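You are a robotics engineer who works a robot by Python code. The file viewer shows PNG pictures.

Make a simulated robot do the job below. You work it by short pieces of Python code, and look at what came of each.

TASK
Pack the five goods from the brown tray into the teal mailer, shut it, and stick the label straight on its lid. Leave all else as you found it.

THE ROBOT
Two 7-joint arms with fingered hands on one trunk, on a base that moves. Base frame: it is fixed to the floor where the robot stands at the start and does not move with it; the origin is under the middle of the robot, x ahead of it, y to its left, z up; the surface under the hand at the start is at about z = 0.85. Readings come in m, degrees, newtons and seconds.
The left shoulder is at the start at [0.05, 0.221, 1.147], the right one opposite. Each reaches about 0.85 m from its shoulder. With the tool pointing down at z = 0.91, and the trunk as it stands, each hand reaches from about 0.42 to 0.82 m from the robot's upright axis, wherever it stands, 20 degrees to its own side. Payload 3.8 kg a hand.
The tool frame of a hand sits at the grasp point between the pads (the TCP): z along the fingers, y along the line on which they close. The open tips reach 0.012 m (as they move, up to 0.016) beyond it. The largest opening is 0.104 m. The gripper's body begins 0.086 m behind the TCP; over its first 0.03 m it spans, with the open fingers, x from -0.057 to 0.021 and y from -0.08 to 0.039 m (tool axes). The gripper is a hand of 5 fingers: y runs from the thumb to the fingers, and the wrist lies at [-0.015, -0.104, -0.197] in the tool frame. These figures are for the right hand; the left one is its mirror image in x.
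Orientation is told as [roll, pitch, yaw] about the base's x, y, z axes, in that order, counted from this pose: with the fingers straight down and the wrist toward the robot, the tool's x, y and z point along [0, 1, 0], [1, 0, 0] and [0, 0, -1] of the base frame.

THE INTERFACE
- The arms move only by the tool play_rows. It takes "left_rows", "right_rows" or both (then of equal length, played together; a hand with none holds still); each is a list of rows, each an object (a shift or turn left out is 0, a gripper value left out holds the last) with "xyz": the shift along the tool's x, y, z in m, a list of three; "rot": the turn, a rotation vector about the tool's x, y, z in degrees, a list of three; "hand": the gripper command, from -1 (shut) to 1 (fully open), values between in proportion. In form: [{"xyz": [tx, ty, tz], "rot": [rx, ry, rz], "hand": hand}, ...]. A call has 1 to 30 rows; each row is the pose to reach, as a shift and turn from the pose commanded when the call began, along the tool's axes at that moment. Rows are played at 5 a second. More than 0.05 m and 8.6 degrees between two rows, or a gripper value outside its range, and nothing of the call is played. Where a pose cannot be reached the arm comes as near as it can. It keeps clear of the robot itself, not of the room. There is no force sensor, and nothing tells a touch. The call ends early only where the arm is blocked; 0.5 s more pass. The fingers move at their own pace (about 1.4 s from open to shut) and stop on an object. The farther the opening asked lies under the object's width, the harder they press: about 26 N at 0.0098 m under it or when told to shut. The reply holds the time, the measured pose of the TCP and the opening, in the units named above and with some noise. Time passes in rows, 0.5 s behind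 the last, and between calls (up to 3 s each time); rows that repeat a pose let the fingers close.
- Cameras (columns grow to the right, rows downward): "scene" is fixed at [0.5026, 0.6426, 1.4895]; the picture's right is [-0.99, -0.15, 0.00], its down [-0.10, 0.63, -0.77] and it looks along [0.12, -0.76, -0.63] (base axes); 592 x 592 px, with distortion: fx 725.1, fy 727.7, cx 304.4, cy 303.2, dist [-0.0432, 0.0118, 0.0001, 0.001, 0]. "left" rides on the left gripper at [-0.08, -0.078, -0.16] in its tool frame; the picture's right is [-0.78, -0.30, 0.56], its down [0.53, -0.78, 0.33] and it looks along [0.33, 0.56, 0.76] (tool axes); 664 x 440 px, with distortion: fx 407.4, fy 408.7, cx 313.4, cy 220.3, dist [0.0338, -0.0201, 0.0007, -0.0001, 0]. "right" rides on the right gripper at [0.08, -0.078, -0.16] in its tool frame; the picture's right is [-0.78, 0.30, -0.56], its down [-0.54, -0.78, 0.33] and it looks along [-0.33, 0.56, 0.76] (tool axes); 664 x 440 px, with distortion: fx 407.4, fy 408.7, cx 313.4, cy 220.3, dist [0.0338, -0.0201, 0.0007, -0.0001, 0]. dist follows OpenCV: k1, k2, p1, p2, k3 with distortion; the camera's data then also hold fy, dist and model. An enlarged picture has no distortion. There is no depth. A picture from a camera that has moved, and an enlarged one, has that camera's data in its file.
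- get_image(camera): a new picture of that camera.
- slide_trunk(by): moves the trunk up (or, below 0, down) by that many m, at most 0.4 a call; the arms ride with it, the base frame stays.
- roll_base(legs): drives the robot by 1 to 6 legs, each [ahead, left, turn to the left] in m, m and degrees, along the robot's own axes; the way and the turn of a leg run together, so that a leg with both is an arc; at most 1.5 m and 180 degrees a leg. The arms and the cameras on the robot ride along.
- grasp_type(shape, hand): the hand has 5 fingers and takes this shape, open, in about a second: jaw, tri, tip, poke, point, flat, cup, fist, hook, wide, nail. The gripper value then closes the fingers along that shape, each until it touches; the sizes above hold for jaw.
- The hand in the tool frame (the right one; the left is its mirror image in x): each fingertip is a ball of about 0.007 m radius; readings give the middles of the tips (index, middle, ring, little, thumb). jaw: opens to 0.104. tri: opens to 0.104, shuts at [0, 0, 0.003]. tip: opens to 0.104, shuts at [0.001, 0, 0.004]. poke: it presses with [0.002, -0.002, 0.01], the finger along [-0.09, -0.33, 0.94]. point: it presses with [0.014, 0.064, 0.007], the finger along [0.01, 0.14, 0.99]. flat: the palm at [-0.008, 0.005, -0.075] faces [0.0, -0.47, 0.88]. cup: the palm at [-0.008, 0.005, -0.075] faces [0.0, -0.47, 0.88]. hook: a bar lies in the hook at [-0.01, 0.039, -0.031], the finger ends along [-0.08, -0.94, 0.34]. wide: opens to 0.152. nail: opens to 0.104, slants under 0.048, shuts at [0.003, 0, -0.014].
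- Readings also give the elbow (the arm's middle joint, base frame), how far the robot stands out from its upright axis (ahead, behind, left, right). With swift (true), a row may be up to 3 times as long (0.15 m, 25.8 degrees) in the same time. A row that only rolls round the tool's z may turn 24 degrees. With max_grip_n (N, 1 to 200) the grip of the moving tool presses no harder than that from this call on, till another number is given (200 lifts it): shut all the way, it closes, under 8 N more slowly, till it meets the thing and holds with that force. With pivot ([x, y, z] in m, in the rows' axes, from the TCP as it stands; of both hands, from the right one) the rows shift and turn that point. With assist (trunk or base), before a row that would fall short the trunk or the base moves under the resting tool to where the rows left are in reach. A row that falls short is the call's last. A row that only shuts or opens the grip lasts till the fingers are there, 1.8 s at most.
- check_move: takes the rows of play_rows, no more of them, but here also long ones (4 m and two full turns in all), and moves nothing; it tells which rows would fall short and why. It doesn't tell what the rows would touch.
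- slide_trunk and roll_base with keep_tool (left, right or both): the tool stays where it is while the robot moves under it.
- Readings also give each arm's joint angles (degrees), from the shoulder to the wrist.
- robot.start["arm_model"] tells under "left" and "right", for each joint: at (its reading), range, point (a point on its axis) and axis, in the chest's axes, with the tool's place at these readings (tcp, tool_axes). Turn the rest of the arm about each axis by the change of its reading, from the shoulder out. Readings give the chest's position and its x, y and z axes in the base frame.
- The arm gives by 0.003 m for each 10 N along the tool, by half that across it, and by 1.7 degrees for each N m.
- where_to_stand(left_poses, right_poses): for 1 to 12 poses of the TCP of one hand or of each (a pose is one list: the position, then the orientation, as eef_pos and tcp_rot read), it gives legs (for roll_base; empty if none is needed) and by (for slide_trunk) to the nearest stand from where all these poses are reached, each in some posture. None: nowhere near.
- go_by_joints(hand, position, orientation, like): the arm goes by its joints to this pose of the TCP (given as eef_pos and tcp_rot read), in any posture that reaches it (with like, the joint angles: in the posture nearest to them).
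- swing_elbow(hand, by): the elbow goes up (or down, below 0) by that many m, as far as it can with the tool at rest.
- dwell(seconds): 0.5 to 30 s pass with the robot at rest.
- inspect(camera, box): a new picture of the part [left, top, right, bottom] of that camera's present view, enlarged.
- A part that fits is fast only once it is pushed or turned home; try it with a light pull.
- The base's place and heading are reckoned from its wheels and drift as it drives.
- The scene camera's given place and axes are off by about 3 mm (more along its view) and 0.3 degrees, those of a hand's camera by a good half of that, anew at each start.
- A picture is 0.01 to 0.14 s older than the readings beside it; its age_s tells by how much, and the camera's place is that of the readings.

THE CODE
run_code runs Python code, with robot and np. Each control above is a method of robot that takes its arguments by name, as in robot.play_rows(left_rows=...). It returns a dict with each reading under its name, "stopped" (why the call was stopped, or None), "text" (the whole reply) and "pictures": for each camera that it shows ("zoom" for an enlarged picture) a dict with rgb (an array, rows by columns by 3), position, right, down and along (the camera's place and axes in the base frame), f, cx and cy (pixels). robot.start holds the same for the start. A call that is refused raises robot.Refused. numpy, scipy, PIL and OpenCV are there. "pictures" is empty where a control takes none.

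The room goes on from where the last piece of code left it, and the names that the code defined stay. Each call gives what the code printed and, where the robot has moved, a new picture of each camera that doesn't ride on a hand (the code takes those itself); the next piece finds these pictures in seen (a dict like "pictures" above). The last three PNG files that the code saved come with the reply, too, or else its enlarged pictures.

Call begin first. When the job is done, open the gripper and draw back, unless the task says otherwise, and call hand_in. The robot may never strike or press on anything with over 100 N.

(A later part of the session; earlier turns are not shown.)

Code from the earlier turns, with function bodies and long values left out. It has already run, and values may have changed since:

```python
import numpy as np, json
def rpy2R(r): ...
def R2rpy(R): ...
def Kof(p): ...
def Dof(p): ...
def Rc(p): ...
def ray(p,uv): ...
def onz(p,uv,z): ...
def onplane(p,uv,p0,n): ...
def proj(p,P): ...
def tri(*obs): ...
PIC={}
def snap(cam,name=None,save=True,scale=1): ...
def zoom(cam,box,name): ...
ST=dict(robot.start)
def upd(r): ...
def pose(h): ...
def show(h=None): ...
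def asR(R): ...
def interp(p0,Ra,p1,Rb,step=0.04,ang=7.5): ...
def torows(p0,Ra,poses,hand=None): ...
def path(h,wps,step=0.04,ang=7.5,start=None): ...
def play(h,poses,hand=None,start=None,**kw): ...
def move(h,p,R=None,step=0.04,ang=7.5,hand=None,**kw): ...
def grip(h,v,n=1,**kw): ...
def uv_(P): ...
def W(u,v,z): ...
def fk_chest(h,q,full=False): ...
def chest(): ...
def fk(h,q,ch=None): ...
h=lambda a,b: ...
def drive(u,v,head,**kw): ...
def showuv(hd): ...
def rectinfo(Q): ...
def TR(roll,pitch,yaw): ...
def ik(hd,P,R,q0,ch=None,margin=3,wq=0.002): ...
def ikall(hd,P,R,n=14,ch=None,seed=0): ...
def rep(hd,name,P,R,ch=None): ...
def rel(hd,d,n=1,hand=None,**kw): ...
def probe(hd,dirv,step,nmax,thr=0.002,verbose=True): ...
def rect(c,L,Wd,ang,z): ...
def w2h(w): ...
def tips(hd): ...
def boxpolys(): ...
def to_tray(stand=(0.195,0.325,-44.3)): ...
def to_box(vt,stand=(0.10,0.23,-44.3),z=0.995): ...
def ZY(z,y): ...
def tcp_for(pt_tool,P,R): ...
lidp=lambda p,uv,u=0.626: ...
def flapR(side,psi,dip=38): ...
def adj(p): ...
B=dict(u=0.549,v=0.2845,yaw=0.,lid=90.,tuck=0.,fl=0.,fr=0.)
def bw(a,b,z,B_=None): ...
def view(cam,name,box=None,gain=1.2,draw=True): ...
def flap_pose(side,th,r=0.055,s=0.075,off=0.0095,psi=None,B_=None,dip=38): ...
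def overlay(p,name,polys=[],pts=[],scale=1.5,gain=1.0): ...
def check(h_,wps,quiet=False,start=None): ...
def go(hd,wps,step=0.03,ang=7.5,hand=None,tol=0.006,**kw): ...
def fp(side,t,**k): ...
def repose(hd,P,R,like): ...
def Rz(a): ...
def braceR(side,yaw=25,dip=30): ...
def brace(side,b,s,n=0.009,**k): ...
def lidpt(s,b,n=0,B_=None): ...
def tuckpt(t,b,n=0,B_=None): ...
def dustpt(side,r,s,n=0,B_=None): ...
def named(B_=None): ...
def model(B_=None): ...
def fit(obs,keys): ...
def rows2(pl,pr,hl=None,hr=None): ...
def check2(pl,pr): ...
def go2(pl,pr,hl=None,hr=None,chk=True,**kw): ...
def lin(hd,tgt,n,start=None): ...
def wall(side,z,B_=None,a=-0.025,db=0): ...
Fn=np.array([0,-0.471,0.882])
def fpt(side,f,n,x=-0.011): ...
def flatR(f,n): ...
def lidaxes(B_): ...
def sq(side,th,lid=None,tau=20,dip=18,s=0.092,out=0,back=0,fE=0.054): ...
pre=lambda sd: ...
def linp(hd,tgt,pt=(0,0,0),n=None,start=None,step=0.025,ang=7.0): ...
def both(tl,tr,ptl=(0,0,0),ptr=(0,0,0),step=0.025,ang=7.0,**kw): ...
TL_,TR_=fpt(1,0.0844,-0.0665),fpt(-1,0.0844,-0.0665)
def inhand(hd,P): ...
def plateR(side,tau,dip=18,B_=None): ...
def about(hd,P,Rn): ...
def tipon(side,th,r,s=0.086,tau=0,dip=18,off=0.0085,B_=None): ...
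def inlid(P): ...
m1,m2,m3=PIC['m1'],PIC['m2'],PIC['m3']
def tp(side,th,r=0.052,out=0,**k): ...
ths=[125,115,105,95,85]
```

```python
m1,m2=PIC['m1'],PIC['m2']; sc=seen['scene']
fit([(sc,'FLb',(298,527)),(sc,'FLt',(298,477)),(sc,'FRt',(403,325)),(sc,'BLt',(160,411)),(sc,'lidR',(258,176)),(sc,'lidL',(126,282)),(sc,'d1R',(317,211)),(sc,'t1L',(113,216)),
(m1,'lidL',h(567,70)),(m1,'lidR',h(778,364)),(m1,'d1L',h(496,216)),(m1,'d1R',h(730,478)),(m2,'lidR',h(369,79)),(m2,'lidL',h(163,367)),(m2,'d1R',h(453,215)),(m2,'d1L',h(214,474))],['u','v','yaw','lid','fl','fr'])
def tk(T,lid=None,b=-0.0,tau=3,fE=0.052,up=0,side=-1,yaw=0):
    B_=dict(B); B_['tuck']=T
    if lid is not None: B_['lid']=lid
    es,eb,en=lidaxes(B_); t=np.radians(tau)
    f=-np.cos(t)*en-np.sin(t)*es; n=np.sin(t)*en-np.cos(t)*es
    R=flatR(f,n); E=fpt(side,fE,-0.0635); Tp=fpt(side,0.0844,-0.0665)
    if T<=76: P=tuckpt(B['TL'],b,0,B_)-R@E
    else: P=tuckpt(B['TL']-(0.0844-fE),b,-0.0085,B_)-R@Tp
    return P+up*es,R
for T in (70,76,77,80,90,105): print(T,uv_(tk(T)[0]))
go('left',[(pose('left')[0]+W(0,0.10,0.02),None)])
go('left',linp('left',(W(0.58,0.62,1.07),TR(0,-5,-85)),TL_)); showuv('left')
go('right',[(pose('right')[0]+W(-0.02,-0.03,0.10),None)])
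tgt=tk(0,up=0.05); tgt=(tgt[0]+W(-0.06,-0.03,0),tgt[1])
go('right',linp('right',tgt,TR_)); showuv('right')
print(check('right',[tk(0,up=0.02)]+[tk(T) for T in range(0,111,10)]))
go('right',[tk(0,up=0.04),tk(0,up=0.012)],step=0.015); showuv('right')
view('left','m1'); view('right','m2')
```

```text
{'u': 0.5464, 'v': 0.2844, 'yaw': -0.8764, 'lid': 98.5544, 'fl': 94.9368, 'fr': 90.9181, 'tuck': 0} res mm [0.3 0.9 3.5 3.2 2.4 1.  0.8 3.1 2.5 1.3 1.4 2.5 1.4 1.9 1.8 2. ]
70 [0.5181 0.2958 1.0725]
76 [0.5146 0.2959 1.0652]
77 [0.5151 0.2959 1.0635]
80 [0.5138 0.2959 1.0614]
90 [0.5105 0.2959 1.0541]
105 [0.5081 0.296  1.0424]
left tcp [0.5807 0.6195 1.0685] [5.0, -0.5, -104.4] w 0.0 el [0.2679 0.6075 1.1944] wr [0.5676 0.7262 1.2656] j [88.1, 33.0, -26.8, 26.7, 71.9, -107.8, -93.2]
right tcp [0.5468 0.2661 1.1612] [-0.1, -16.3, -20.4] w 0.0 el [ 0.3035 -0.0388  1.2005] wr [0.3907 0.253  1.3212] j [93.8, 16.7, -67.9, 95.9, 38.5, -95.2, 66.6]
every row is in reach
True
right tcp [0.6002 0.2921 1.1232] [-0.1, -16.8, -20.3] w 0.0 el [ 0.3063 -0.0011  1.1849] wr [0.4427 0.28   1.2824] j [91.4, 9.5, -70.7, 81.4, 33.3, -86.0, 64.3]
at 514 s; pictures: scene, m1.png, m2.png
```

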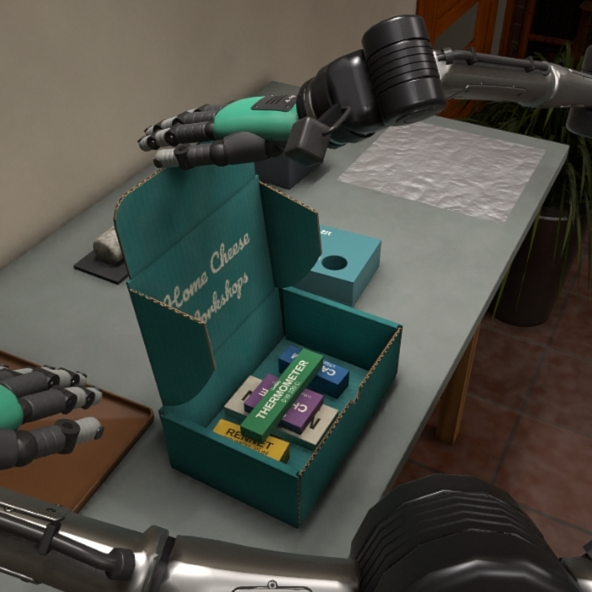

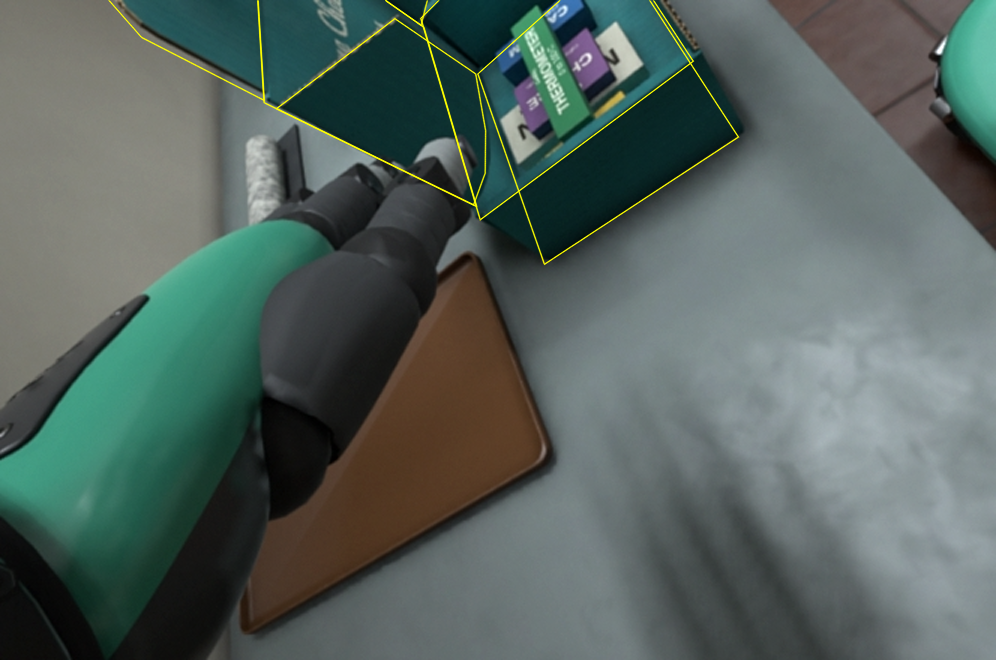

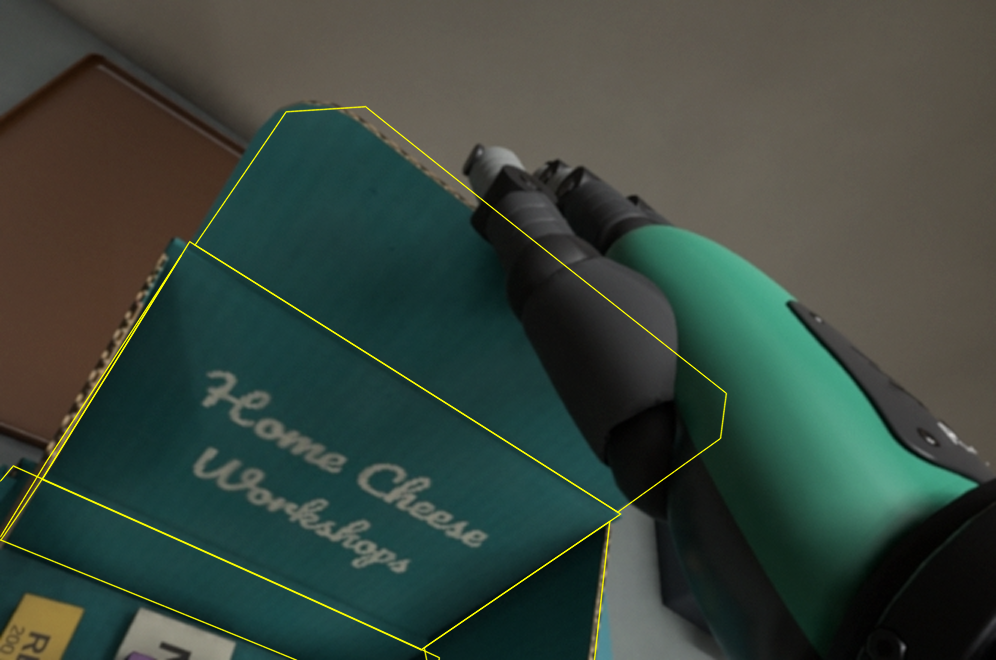

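```python
go('left',linp('left',(W(0.55,0.58,1.10),TR(-22,-8,-72)),TL_)); showuv('left')
go('right',[tk(0,up=0.001)],step=0.003); print(np.round(np.array(ST['right_fingertips'])*1000).astype(int).tolist())
view('left','m0')
go('right',[tk(T,up=-0.001) for T in range(0,31,3)],step=0.01,tol=0.012); print(uv_(pose('right')[0]-tk(30)[0]),np.round(np.array(ST['right_fingertips'])*1000).astype(int).tolist())
B.update(tuck=30)
view('left','m1'); view('scene','m3',[90,90,440,540])
```

```text
left tcp [0.5505 0.5817 1.1007] [0.9, -23.3, -93.4] w 0.0 el [0.2318 0.6396 1.1085] wr [0.5118 0.7502 1.2395] j [65.5, 39.1, -6.0, 56.0, 90.9, -104.8, -66.7]
[[12, 95, -25], [-11, 106, -19], [-33, 98, -24], [-54, 75, -36], [40, 56, -46]]
[-0.0001 -0.0016  0.0007] [[13, 96, -25], [-11, 106, -19], [-33, 98, -24], [-55, 76, -37], [40, 56, -46]]
at 519 s; pictures: scene, m0.png, m1.png, m3.png
```

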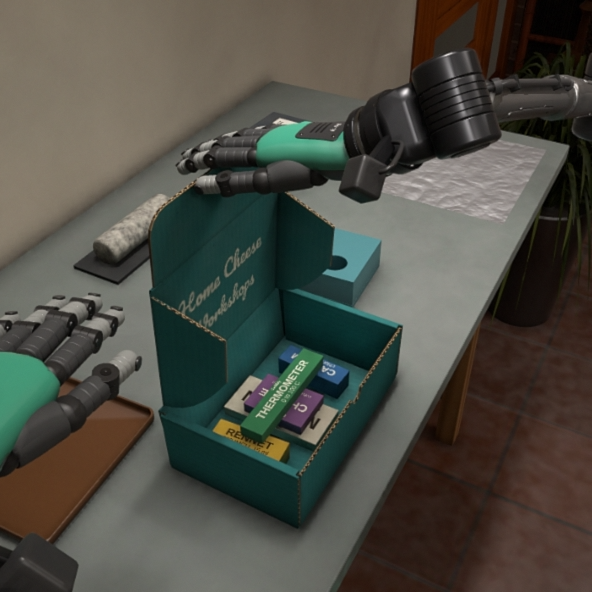

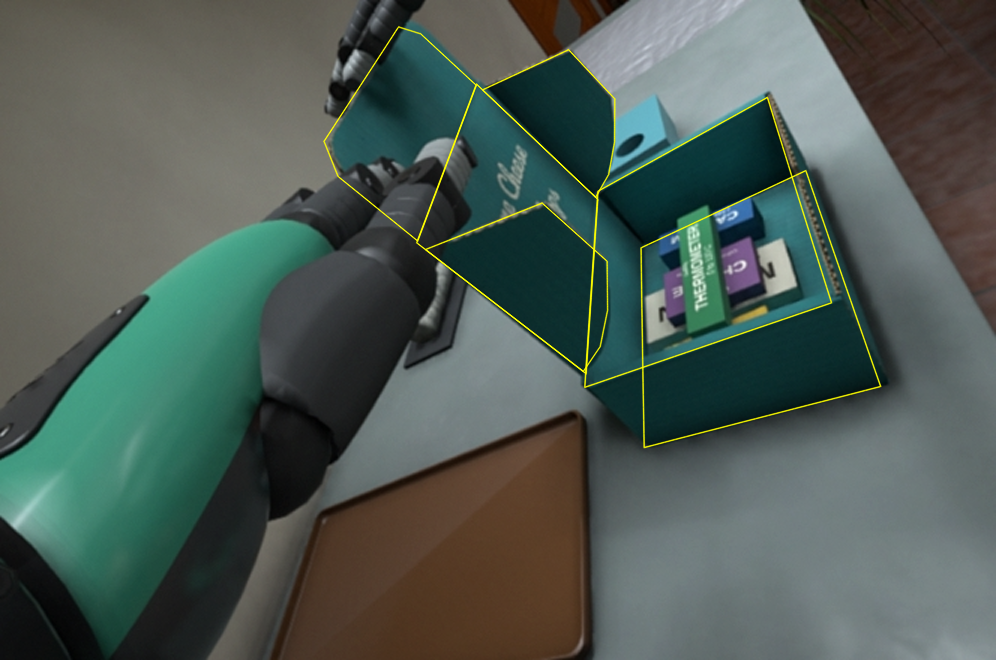

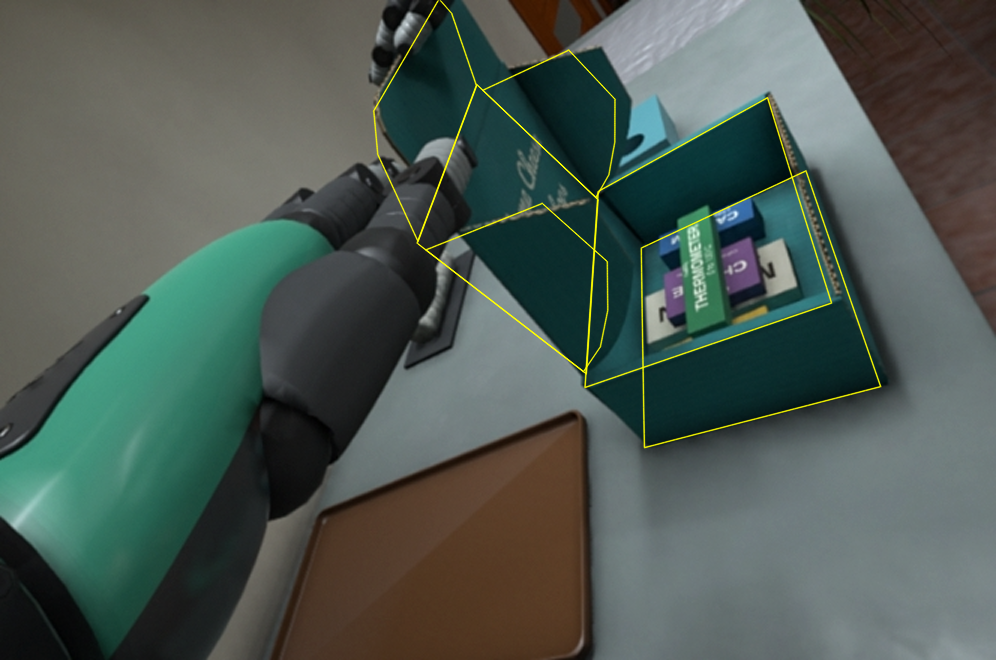

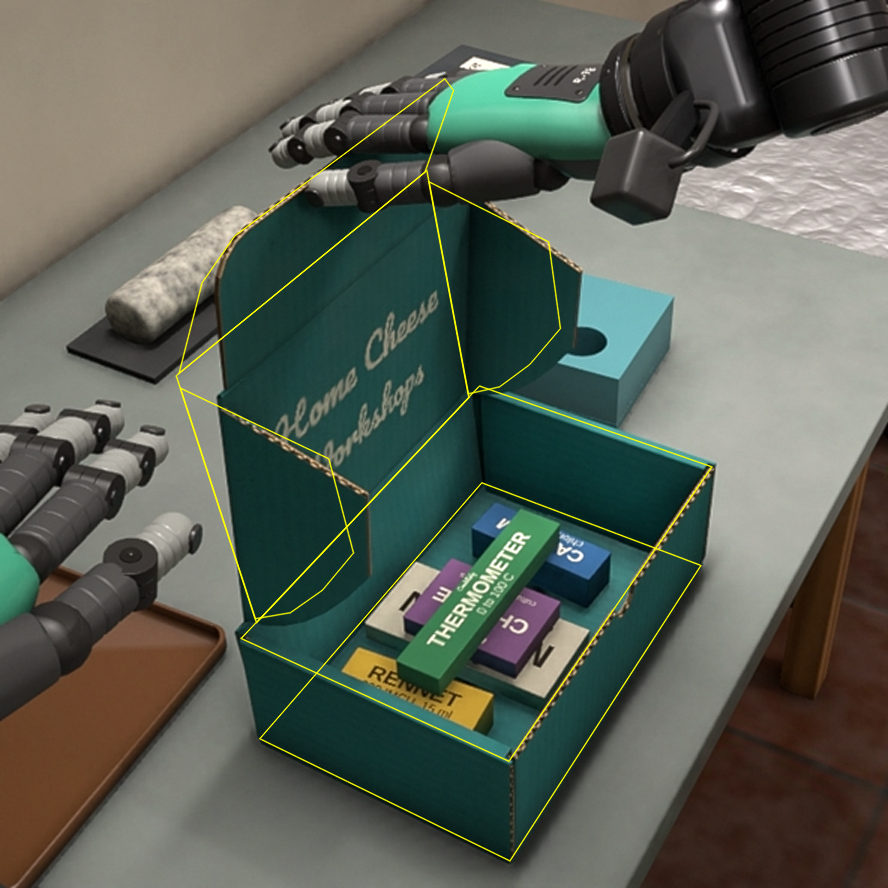

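```python
m1,m3=PIC['m1'],PIC['m3']
fit([(m3,'lidL',h(218,397)),(m3,'d1R',h(581,272)),(m3,'d1L',h(369,496)),(m3,'d2L',h(368,577)),(m3,'t1L',h(217,280)),(m1,'d1R',h(601,48)),(m1,'d1L',h(589,202))],['lid','fl','fr','tuck'])
print(inhand('right',tuckpt(B['TL'],0)))
p0=pose('right')[0]; tot=np.zeros(3)
for i in range(4):
    d=W(-0.002,0,-0.002); rel('right',d); tot+=d
    print(i,uv_(pose('right')[0]-p0-tot),np.round(np.array(ST['right_fingertips'])[:3]*1000).astype(int).tolist(),ST['right_tcp_rot'])
view('left','m1'); view('scene','m3',[90,90,440,540])
```

```text
{'u': 0.5464, 'v': 0.2844, 'yaw': -0.8764, 'lid': 88.4762, 'fl': 93.3344, 'fr': 93.52, 'tuck': 2.986} res mm [2.2 0.7 0.2 3.9 1.2 1.5 1.7]
[ 0.0466 -0.0677 -0.0098]
0 [ 0.0001 -0.0006  0.0014] [[13, 96, -24], [-11, 106, -19], [-33, 98, -24]] [-0.6, -17.5, -20.4]
1 [ 0.     -0.0001  0.0026] [[13, 96, -24], [-11, 106, -19], [-33, 98, -24]] [-0.7, -17.3, -20.4]
2 [ 0.0011 -0.0002  0.0024] [[13, 96, -24], [-11, 106, -19], [-33, 98, -24]] [-0.6, -17.6, -20.5]
3 [-0.0016  0.0001  0.0034] [[13, 96, -24], [-11, 106, -19], [-33, 98, -24]] [-0.7, -17.7, -20.4]
at 522 s; pictures: scene, m1.png, m3.png
```

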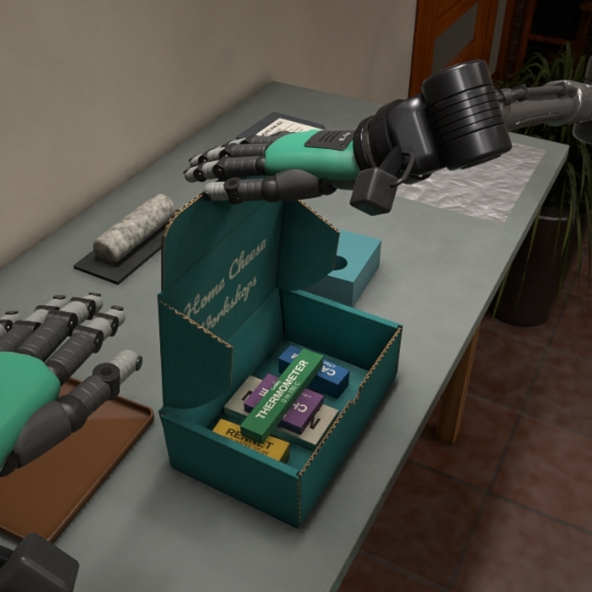

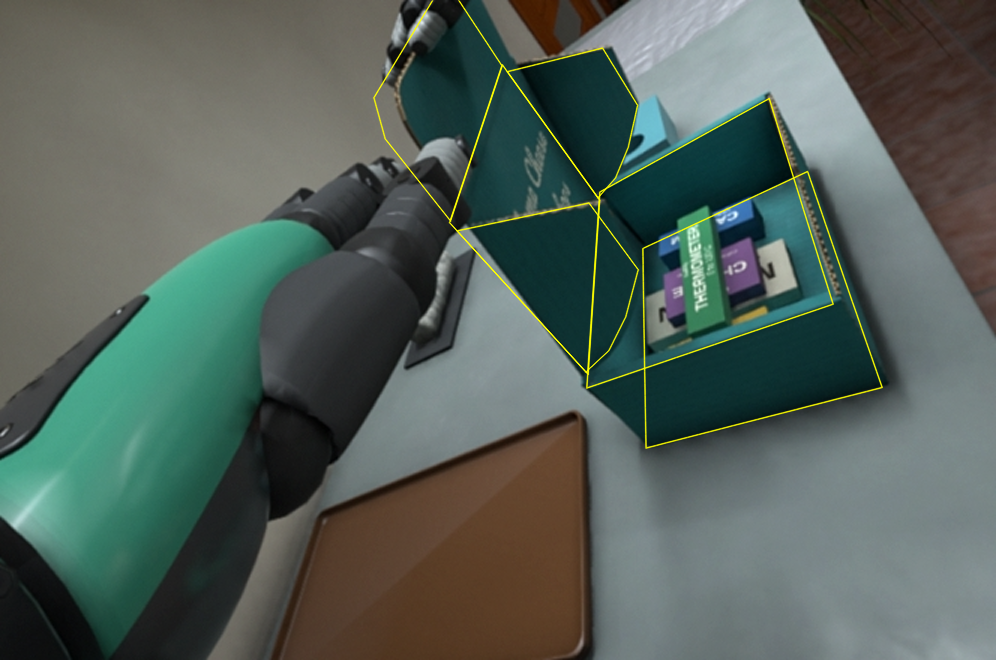

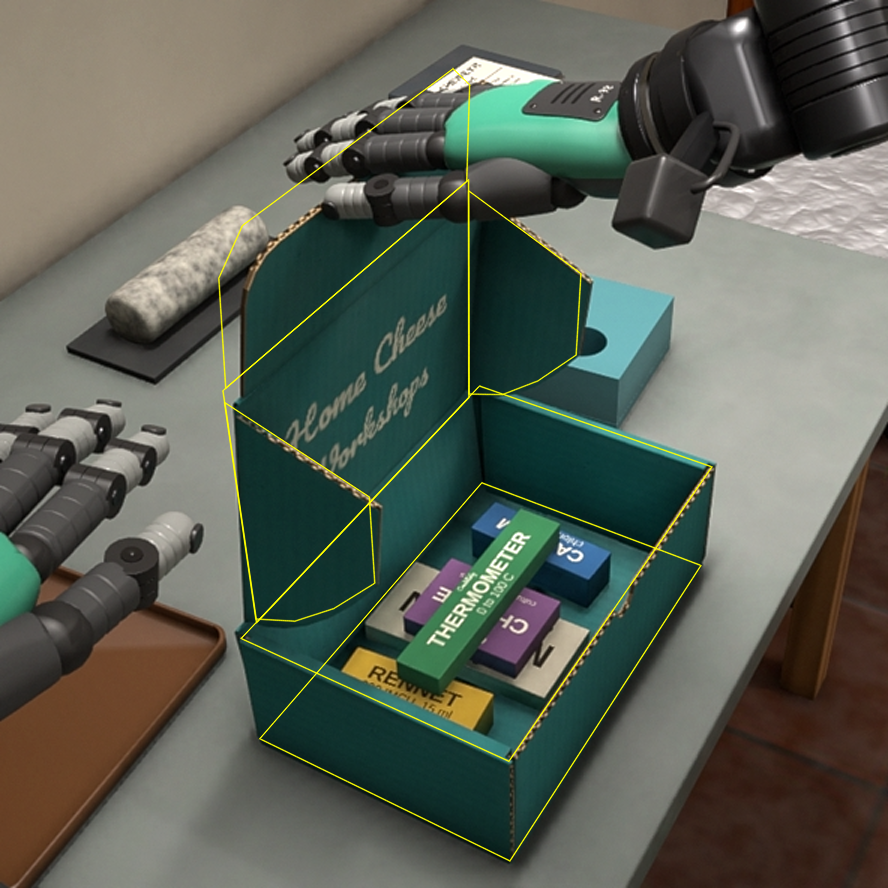

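```python
B.update(lid=86,tuck=7)
e=tuckpt(B['TL'],0); print(inhand('right',e))
def plateH(pitch,yaw=0):
    a=np.radians(pitch); f=Rz(yaw)@W(np.cos(a),0,-np.sin(a)); n=Rz(yaw)@W(-np.sin(a),0,-np.cos(a)); return flatR(f,n)
tg,ptE=about('right',e,plateH(-6,B['yaw']))
play('right',linp('right',tg,ptE,ang=2.5))
p0=pose('right')[0]; tot=np.zeros(3)
for i in range(4):
    d=W(-0.001,0,-0.003); rel('right',d); tot+=d
    print(i,uv_(pose('right')[0]-p0-tot),np.round(np.array(ST['right_fingertips'])[:3]*1000).astype(int).tolist(),ST['right_tcp_rot'])
view('left','m1'); view('scene','m3',[90,90,440,540])
```

```text
[ 0.0408 -0.0694 -0.0099]
0 [-0.0009 -0.0007  0.0011] [[12, 95, -26], [-11, 106, -19], [-33, 98, -24]] [0.3, -34.3, -20.4]
1 [-0.0021 -0.0018  0.0042] [[12, 97, -25], [-11, 106, -19], [-33, 98, -24]] [0.1, -34.6, -20.3]
2 [-0.0023 -0.0009  0.0045] [[11, 97, -25], [-11, 106, -19], [-33, 98, -24]] [-0.4, -34.8, -20.3]
3 [-0.002  -0.001   0.0056] [[11, 97, -25], [-11, 106, -19], [-33, 98, -24]] [-0.5, -34.9, -20.2]
at 527 s; pictures: scene, m1.png, m3.png
```

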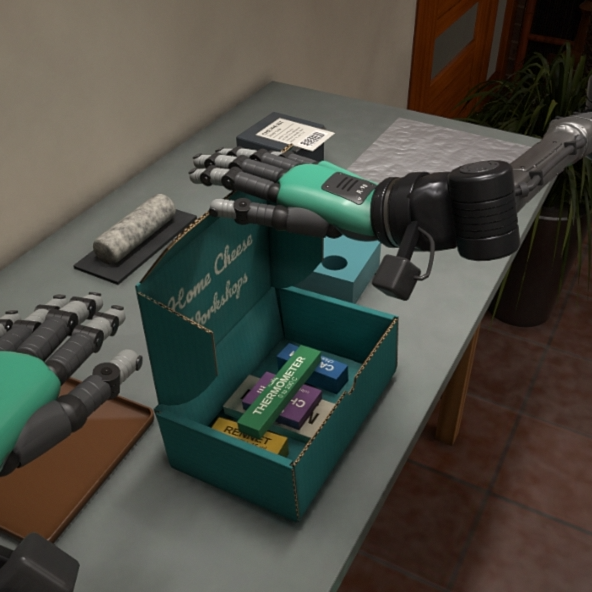

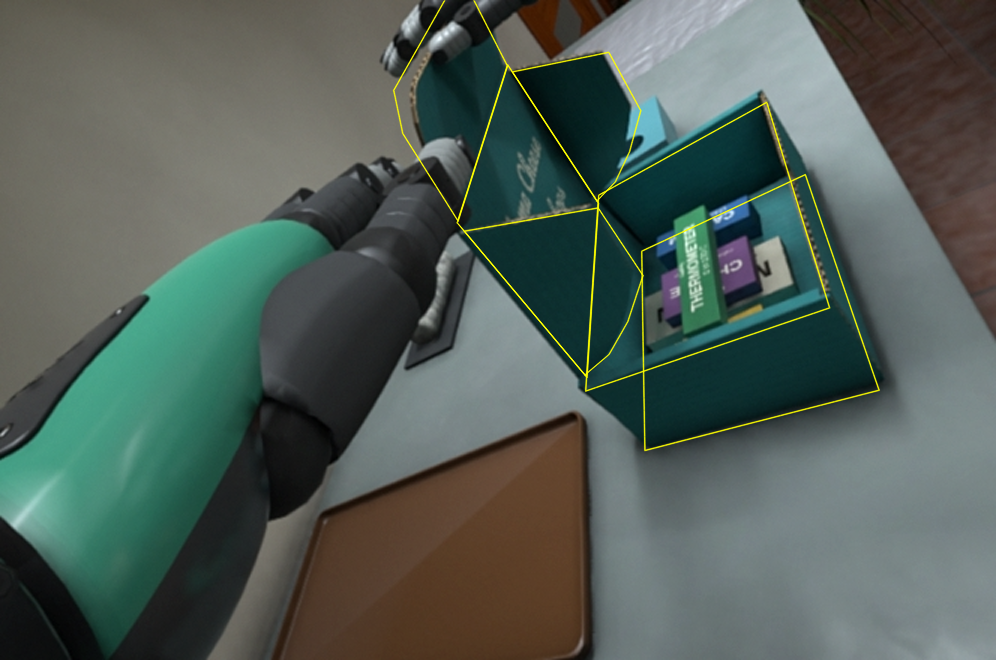

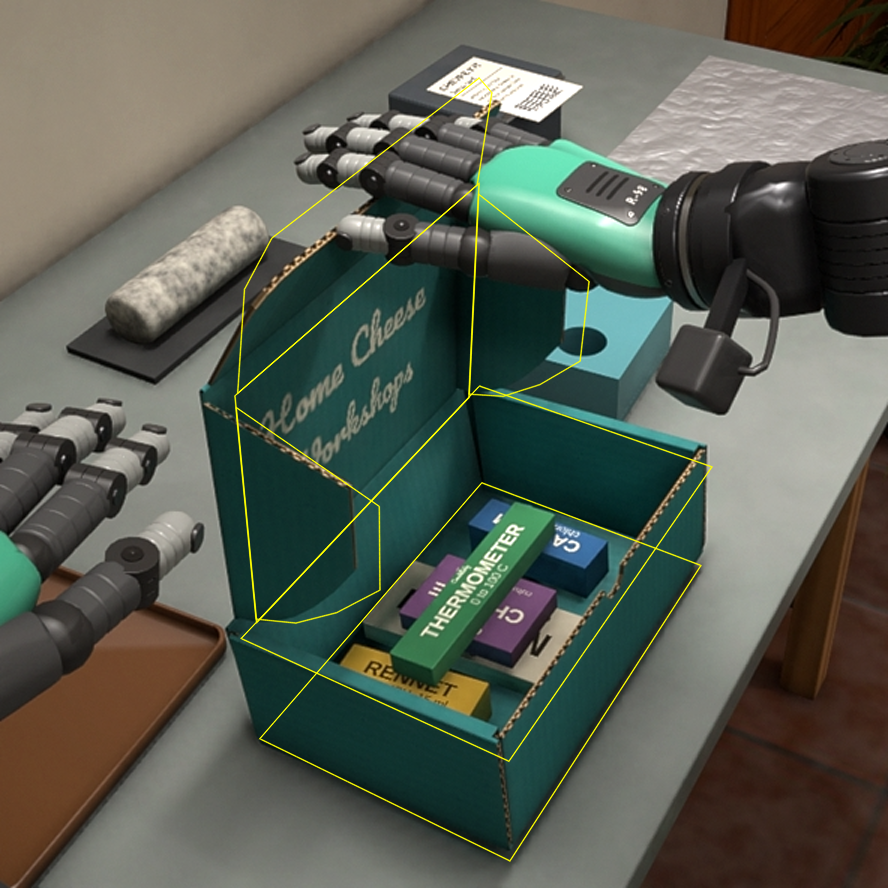

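```python
upd(robot.dwell(seconds=1)); print(uv_(pose('right')[0]-p0-tot))
view('left','m1'); view('scene','m3',[90,90,440,540])
```

```text
[-0.0013 -0.0011 -0.0027]
at 529 s; pictures: scene, m1.png, m3.png
```

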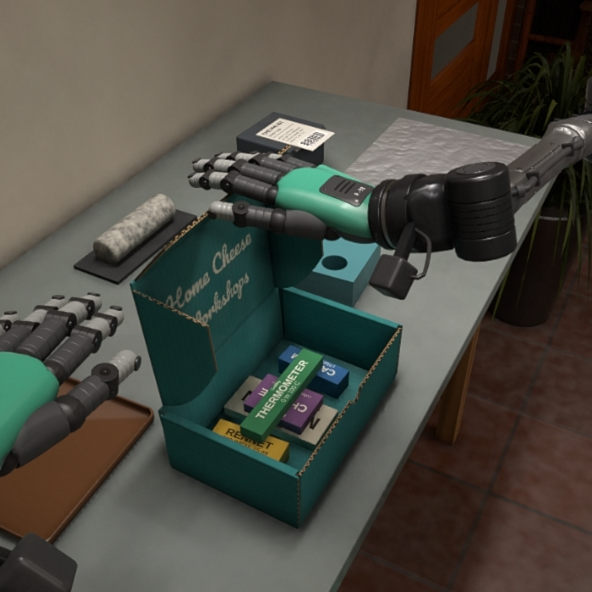

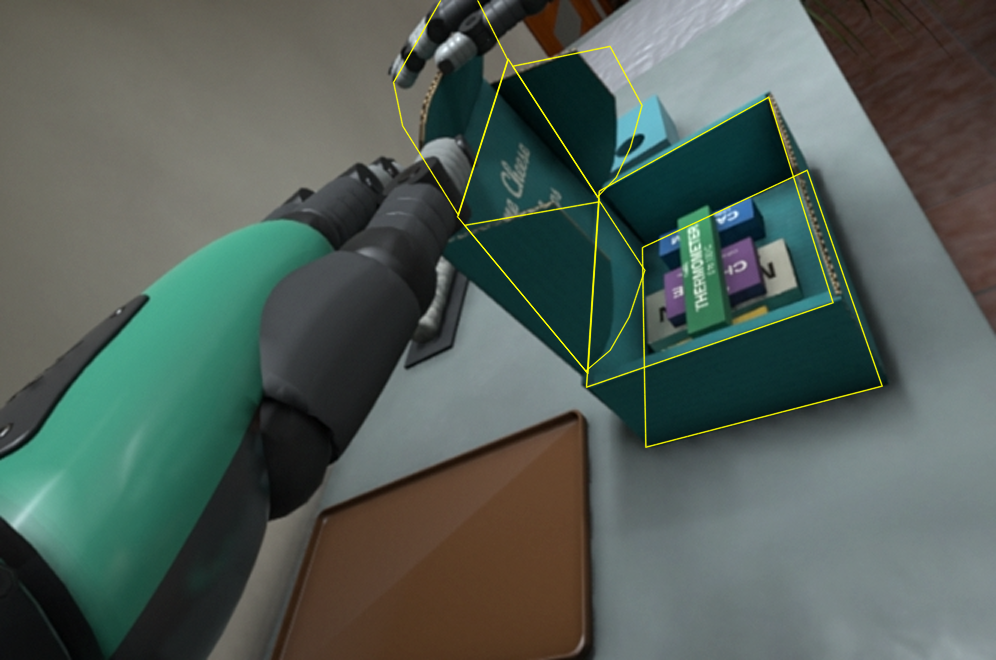

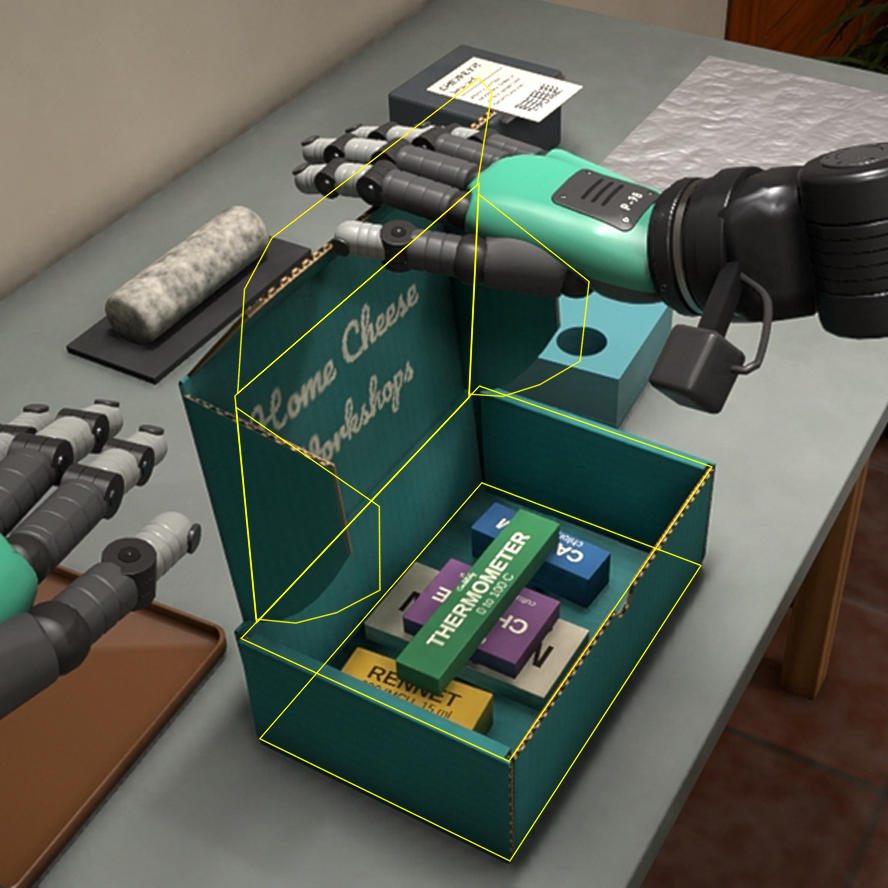

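```python
m1,m3=PIC['m1'],PIC['m3']
B.update(lid=97,tuck=45)
fit([(m3,'lidL',h(180,383)),(m3,'d1L',h(333,466)),(m3,'d2L',h(349,556)),(m1,'d1R',h(577,52)),(m1,'lidR',h(483,79)),(m1,'d1L',h(554,202)),(m3,'t2L',h(272,289)),(m3,'t2R',h(478,122))],['lid','fl','fr','tuck'])
e=tuckpt(B['TL'],0); print(inhand('right',e))
p,R=pose('right'); ptE=R.T@(e-p); T0=B['tuck']
def arcpose(T,lid,pitch):
    B_=dict(B); B_.update(tuck=T,lid=lid); Rn=plateH(pitch,B['yaw']); return tuckpt(B['TL'],0,0,B_)-Rn@ptE,Rn
Ts=np.linspace(T0,80,10)[1:]
ps=[arcpose(T,B['lid'],np.interp(T,[T0,80],[-6,-14])) for T in Ts]
print(check('right',ps+[arcpose(105,B['lid'],-28)]))
go('right',ps,step=0.01,tol=0.012); B.update(tuck=80)
view('left','m1'); view('scene','m3',[90,90,440,540])
```

```text
{'u': 0.5464, 'v': 0.2844, 'yaw': -0.8764, 'lid': 97.2442, 'fl': 93.4985, 'fr': 94.6389, 'tuck': 48.2381} res mm [2.1 0.8 2.6 3.5 2.3 3.2 7.9 7. ]
[ 0.0383 -0.0653 -0.0094]
every row is in reach
True
at 531 s; pictures: scene, m1.png, m3.png
```

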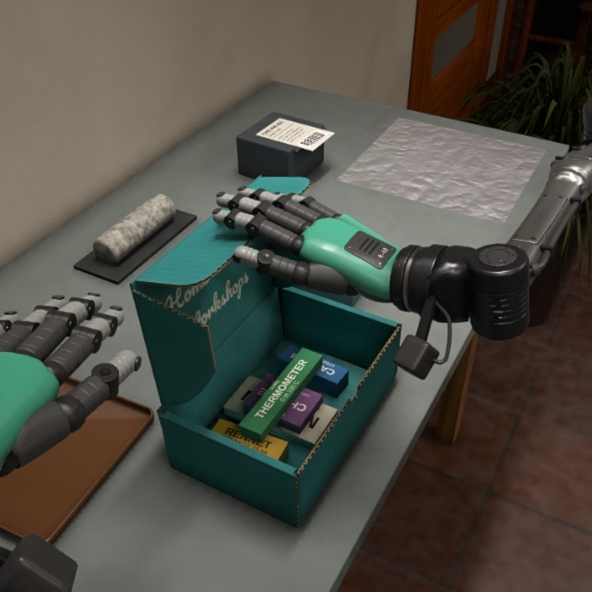

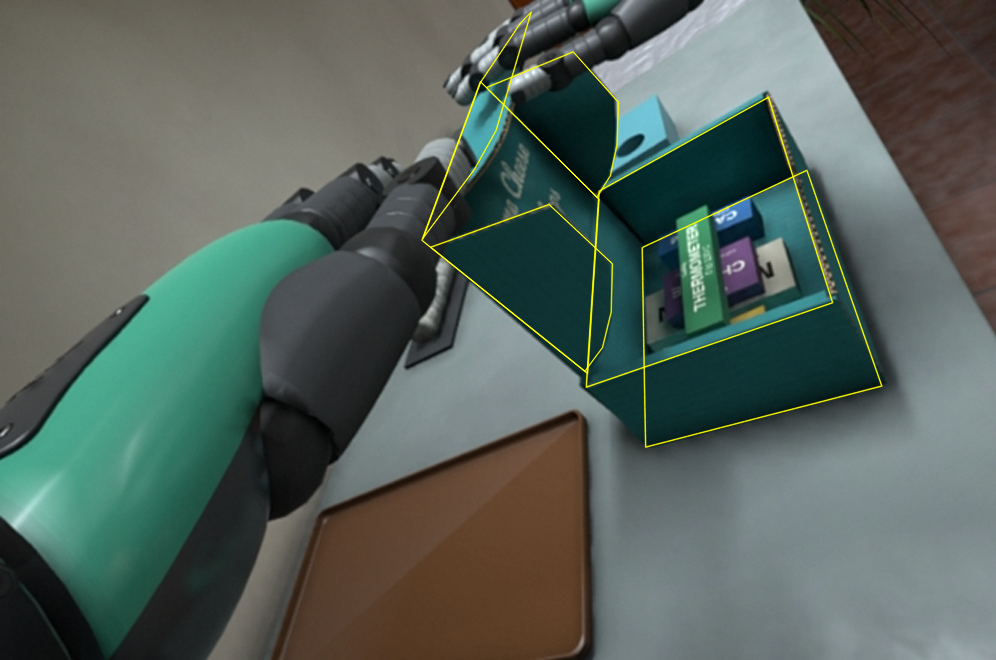

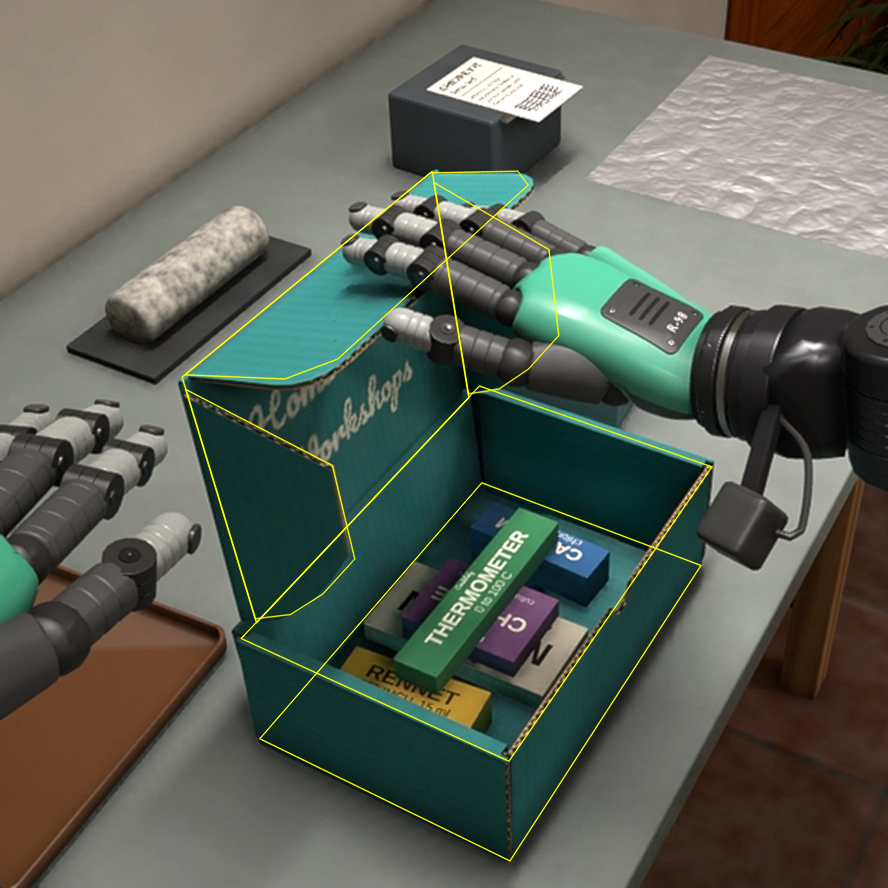

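```python
Ts=[84,88,92,96,100,104]
ps=[arcpose(T,B['lid'],np.interp(T,[80,104],[-14,-27])) for T in Ts]
go('right',ps,step=0.01,tol=0.012); B.update(tuck=106); showuv('right')
view('scene','m4',[90,90,440,540])
Ts=[95,85,75,60]
go('right',[arcpose(T,B['lid'],-25) for T in Ts],step=0.012,tol=0.012)
go('right',[(pose('right')[0]+W(-0.02,-0.06,0.04),plateH(-5,0))]); showuv('right')
upd(robot.dwell(seconds=2)); B.update(tuck=75)
view('left','m1'); view('scene','m3',[90,90,440,540])
```

```text
right tcp [0.5632 0.2943 1.0021] [0.1, -54.9, -20.5] w 0.096 el [ 0.2868 -0.0346  1.1043] wr [0.3406 0.2818 1.029 ] j [76.9, 15.9, -99.1, 98.2, -22.4, -86.6, 101.2]
right tcp [0.5584 0.2318 1.0984] [-0.1, -33.0, -19.7] w 0.0001 el [ 0.2839 -0.0986  1.1645] wr [0.3628 0.2167 1.2063] j [86.9, 29.0, -80.3, 110.8, 16.3, -84.1, 79.5]
at 538 s; pictures: scene, m4.png, m1.png, m3.png
```

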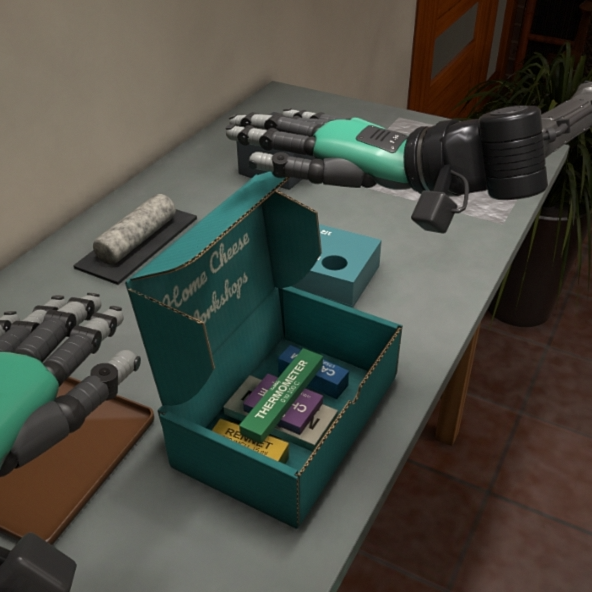

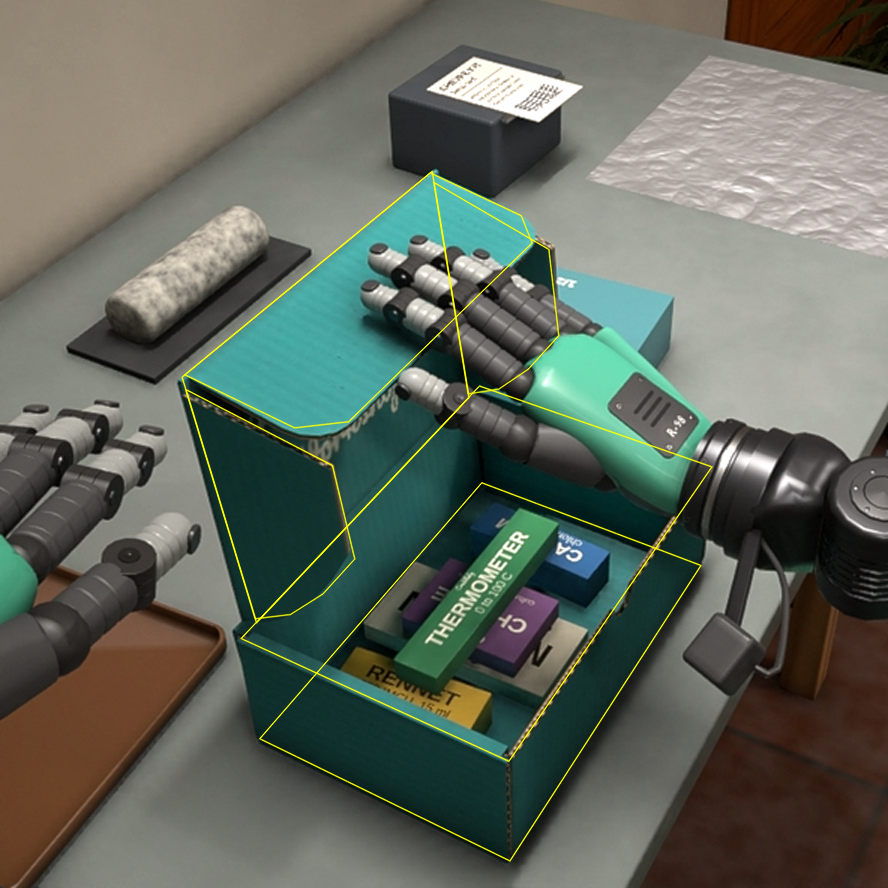

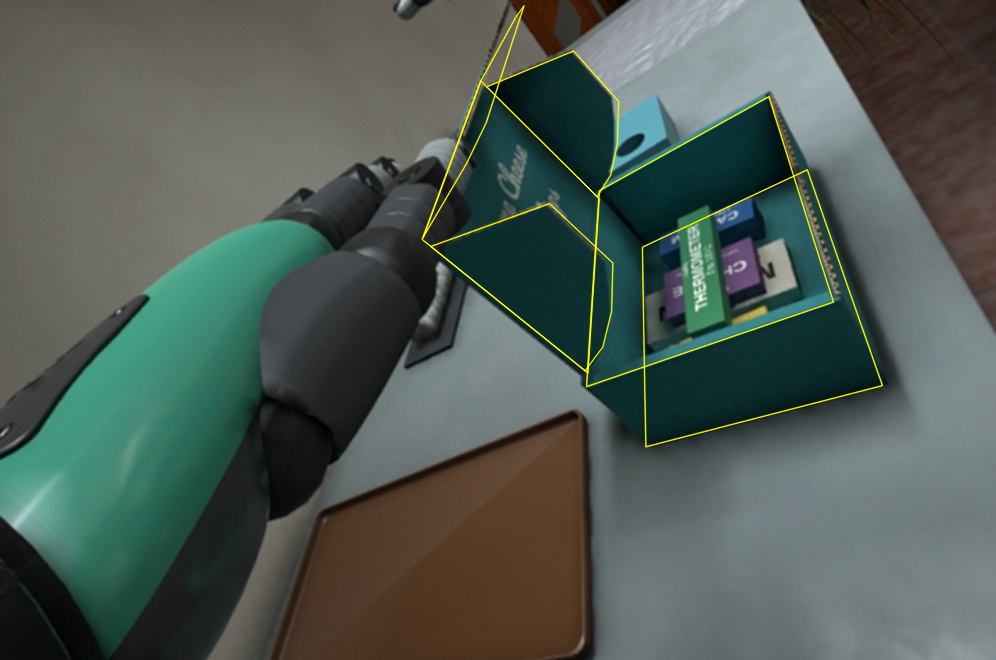

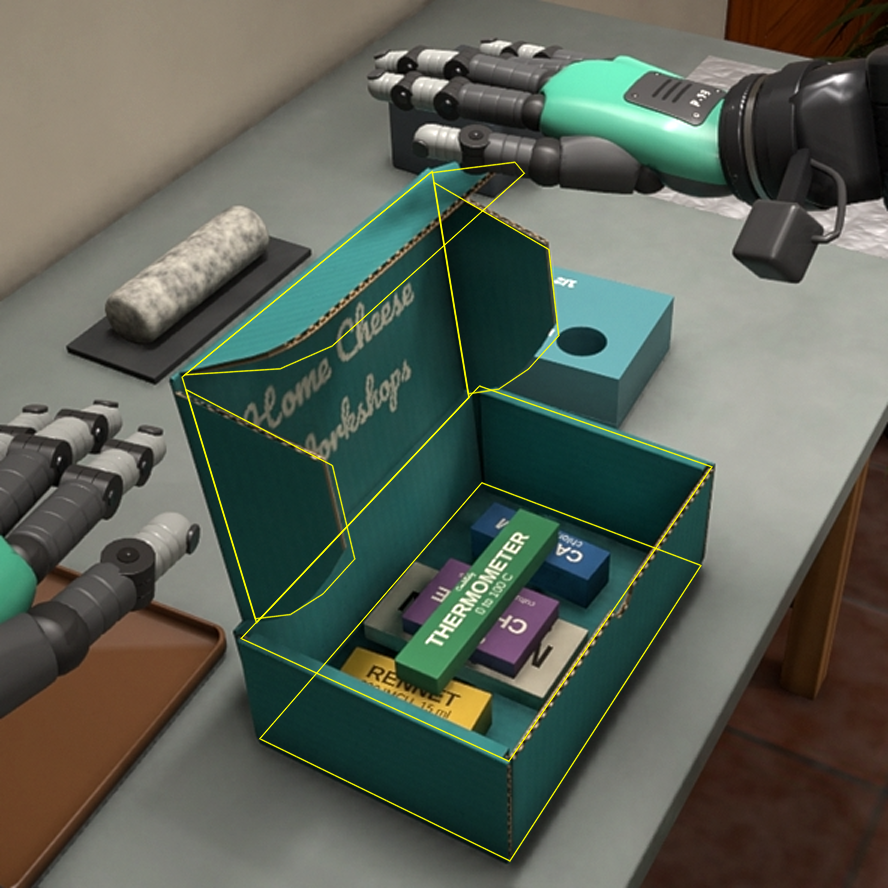

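```python
B.update(lid=98.5,tuck=68,fl=93.5,fr=93,TL=0.079)
EP=fpt(-1,0.056,-0.066)
def lidpush(L,pitch,gap=0.0,b=0.0):
    B_=dict(B); B_['lid']=L; Rn=plateH(pitch,B['yaw']); n=Rn@Fn
    return lidpt(B['LL']+0.001,b,-0.001,B_)-Rn@EP-n*gap,Rn
pit=lambda L: float(np.interp(L,[20,50,98],[5,18,42]))
wp=[lidpush(98.5,30,0.06),lidpush(98.5,42,0.015)]
print(check('right',wp+[lidpush(L,pit(L)) for L in range(98,19,-8)]))
go('right',wp[:1]); go('right',wp[1:],step=0.015); showuv('right')
go('right',[lidpush(L,pit(L)) for L in range(98,59,-3)],step=0.01); B.update(lid=62); showuv('right')
view('left','m1'); view('scene','m3',[110,180,440,540])
```

```text
every row is in reach
True
right tcp [0.5755 0.2956 1.0871] [-0.2, 13.7, -20.5] w 0.0001 el [0.3069 0.0481 1.211 ] wr [0.519  0.281  1.3028] j [94.7, -1.1, -66.9, 54.1, 56.9, -93.8, 49.8]
right tcp [0.4739 0.2954 1.0358] [0.2, -4.8, -20.3] w 0.0001 el [ 0.2988 -0.0314  1.1529] wr [0.3523 0.2817 1.2232] j [84.9, 15.9, -76.1, 103.8, 40.8, -97.2, 78.8]
at 545 s; pictures: scene, m1.png, m3.png
```

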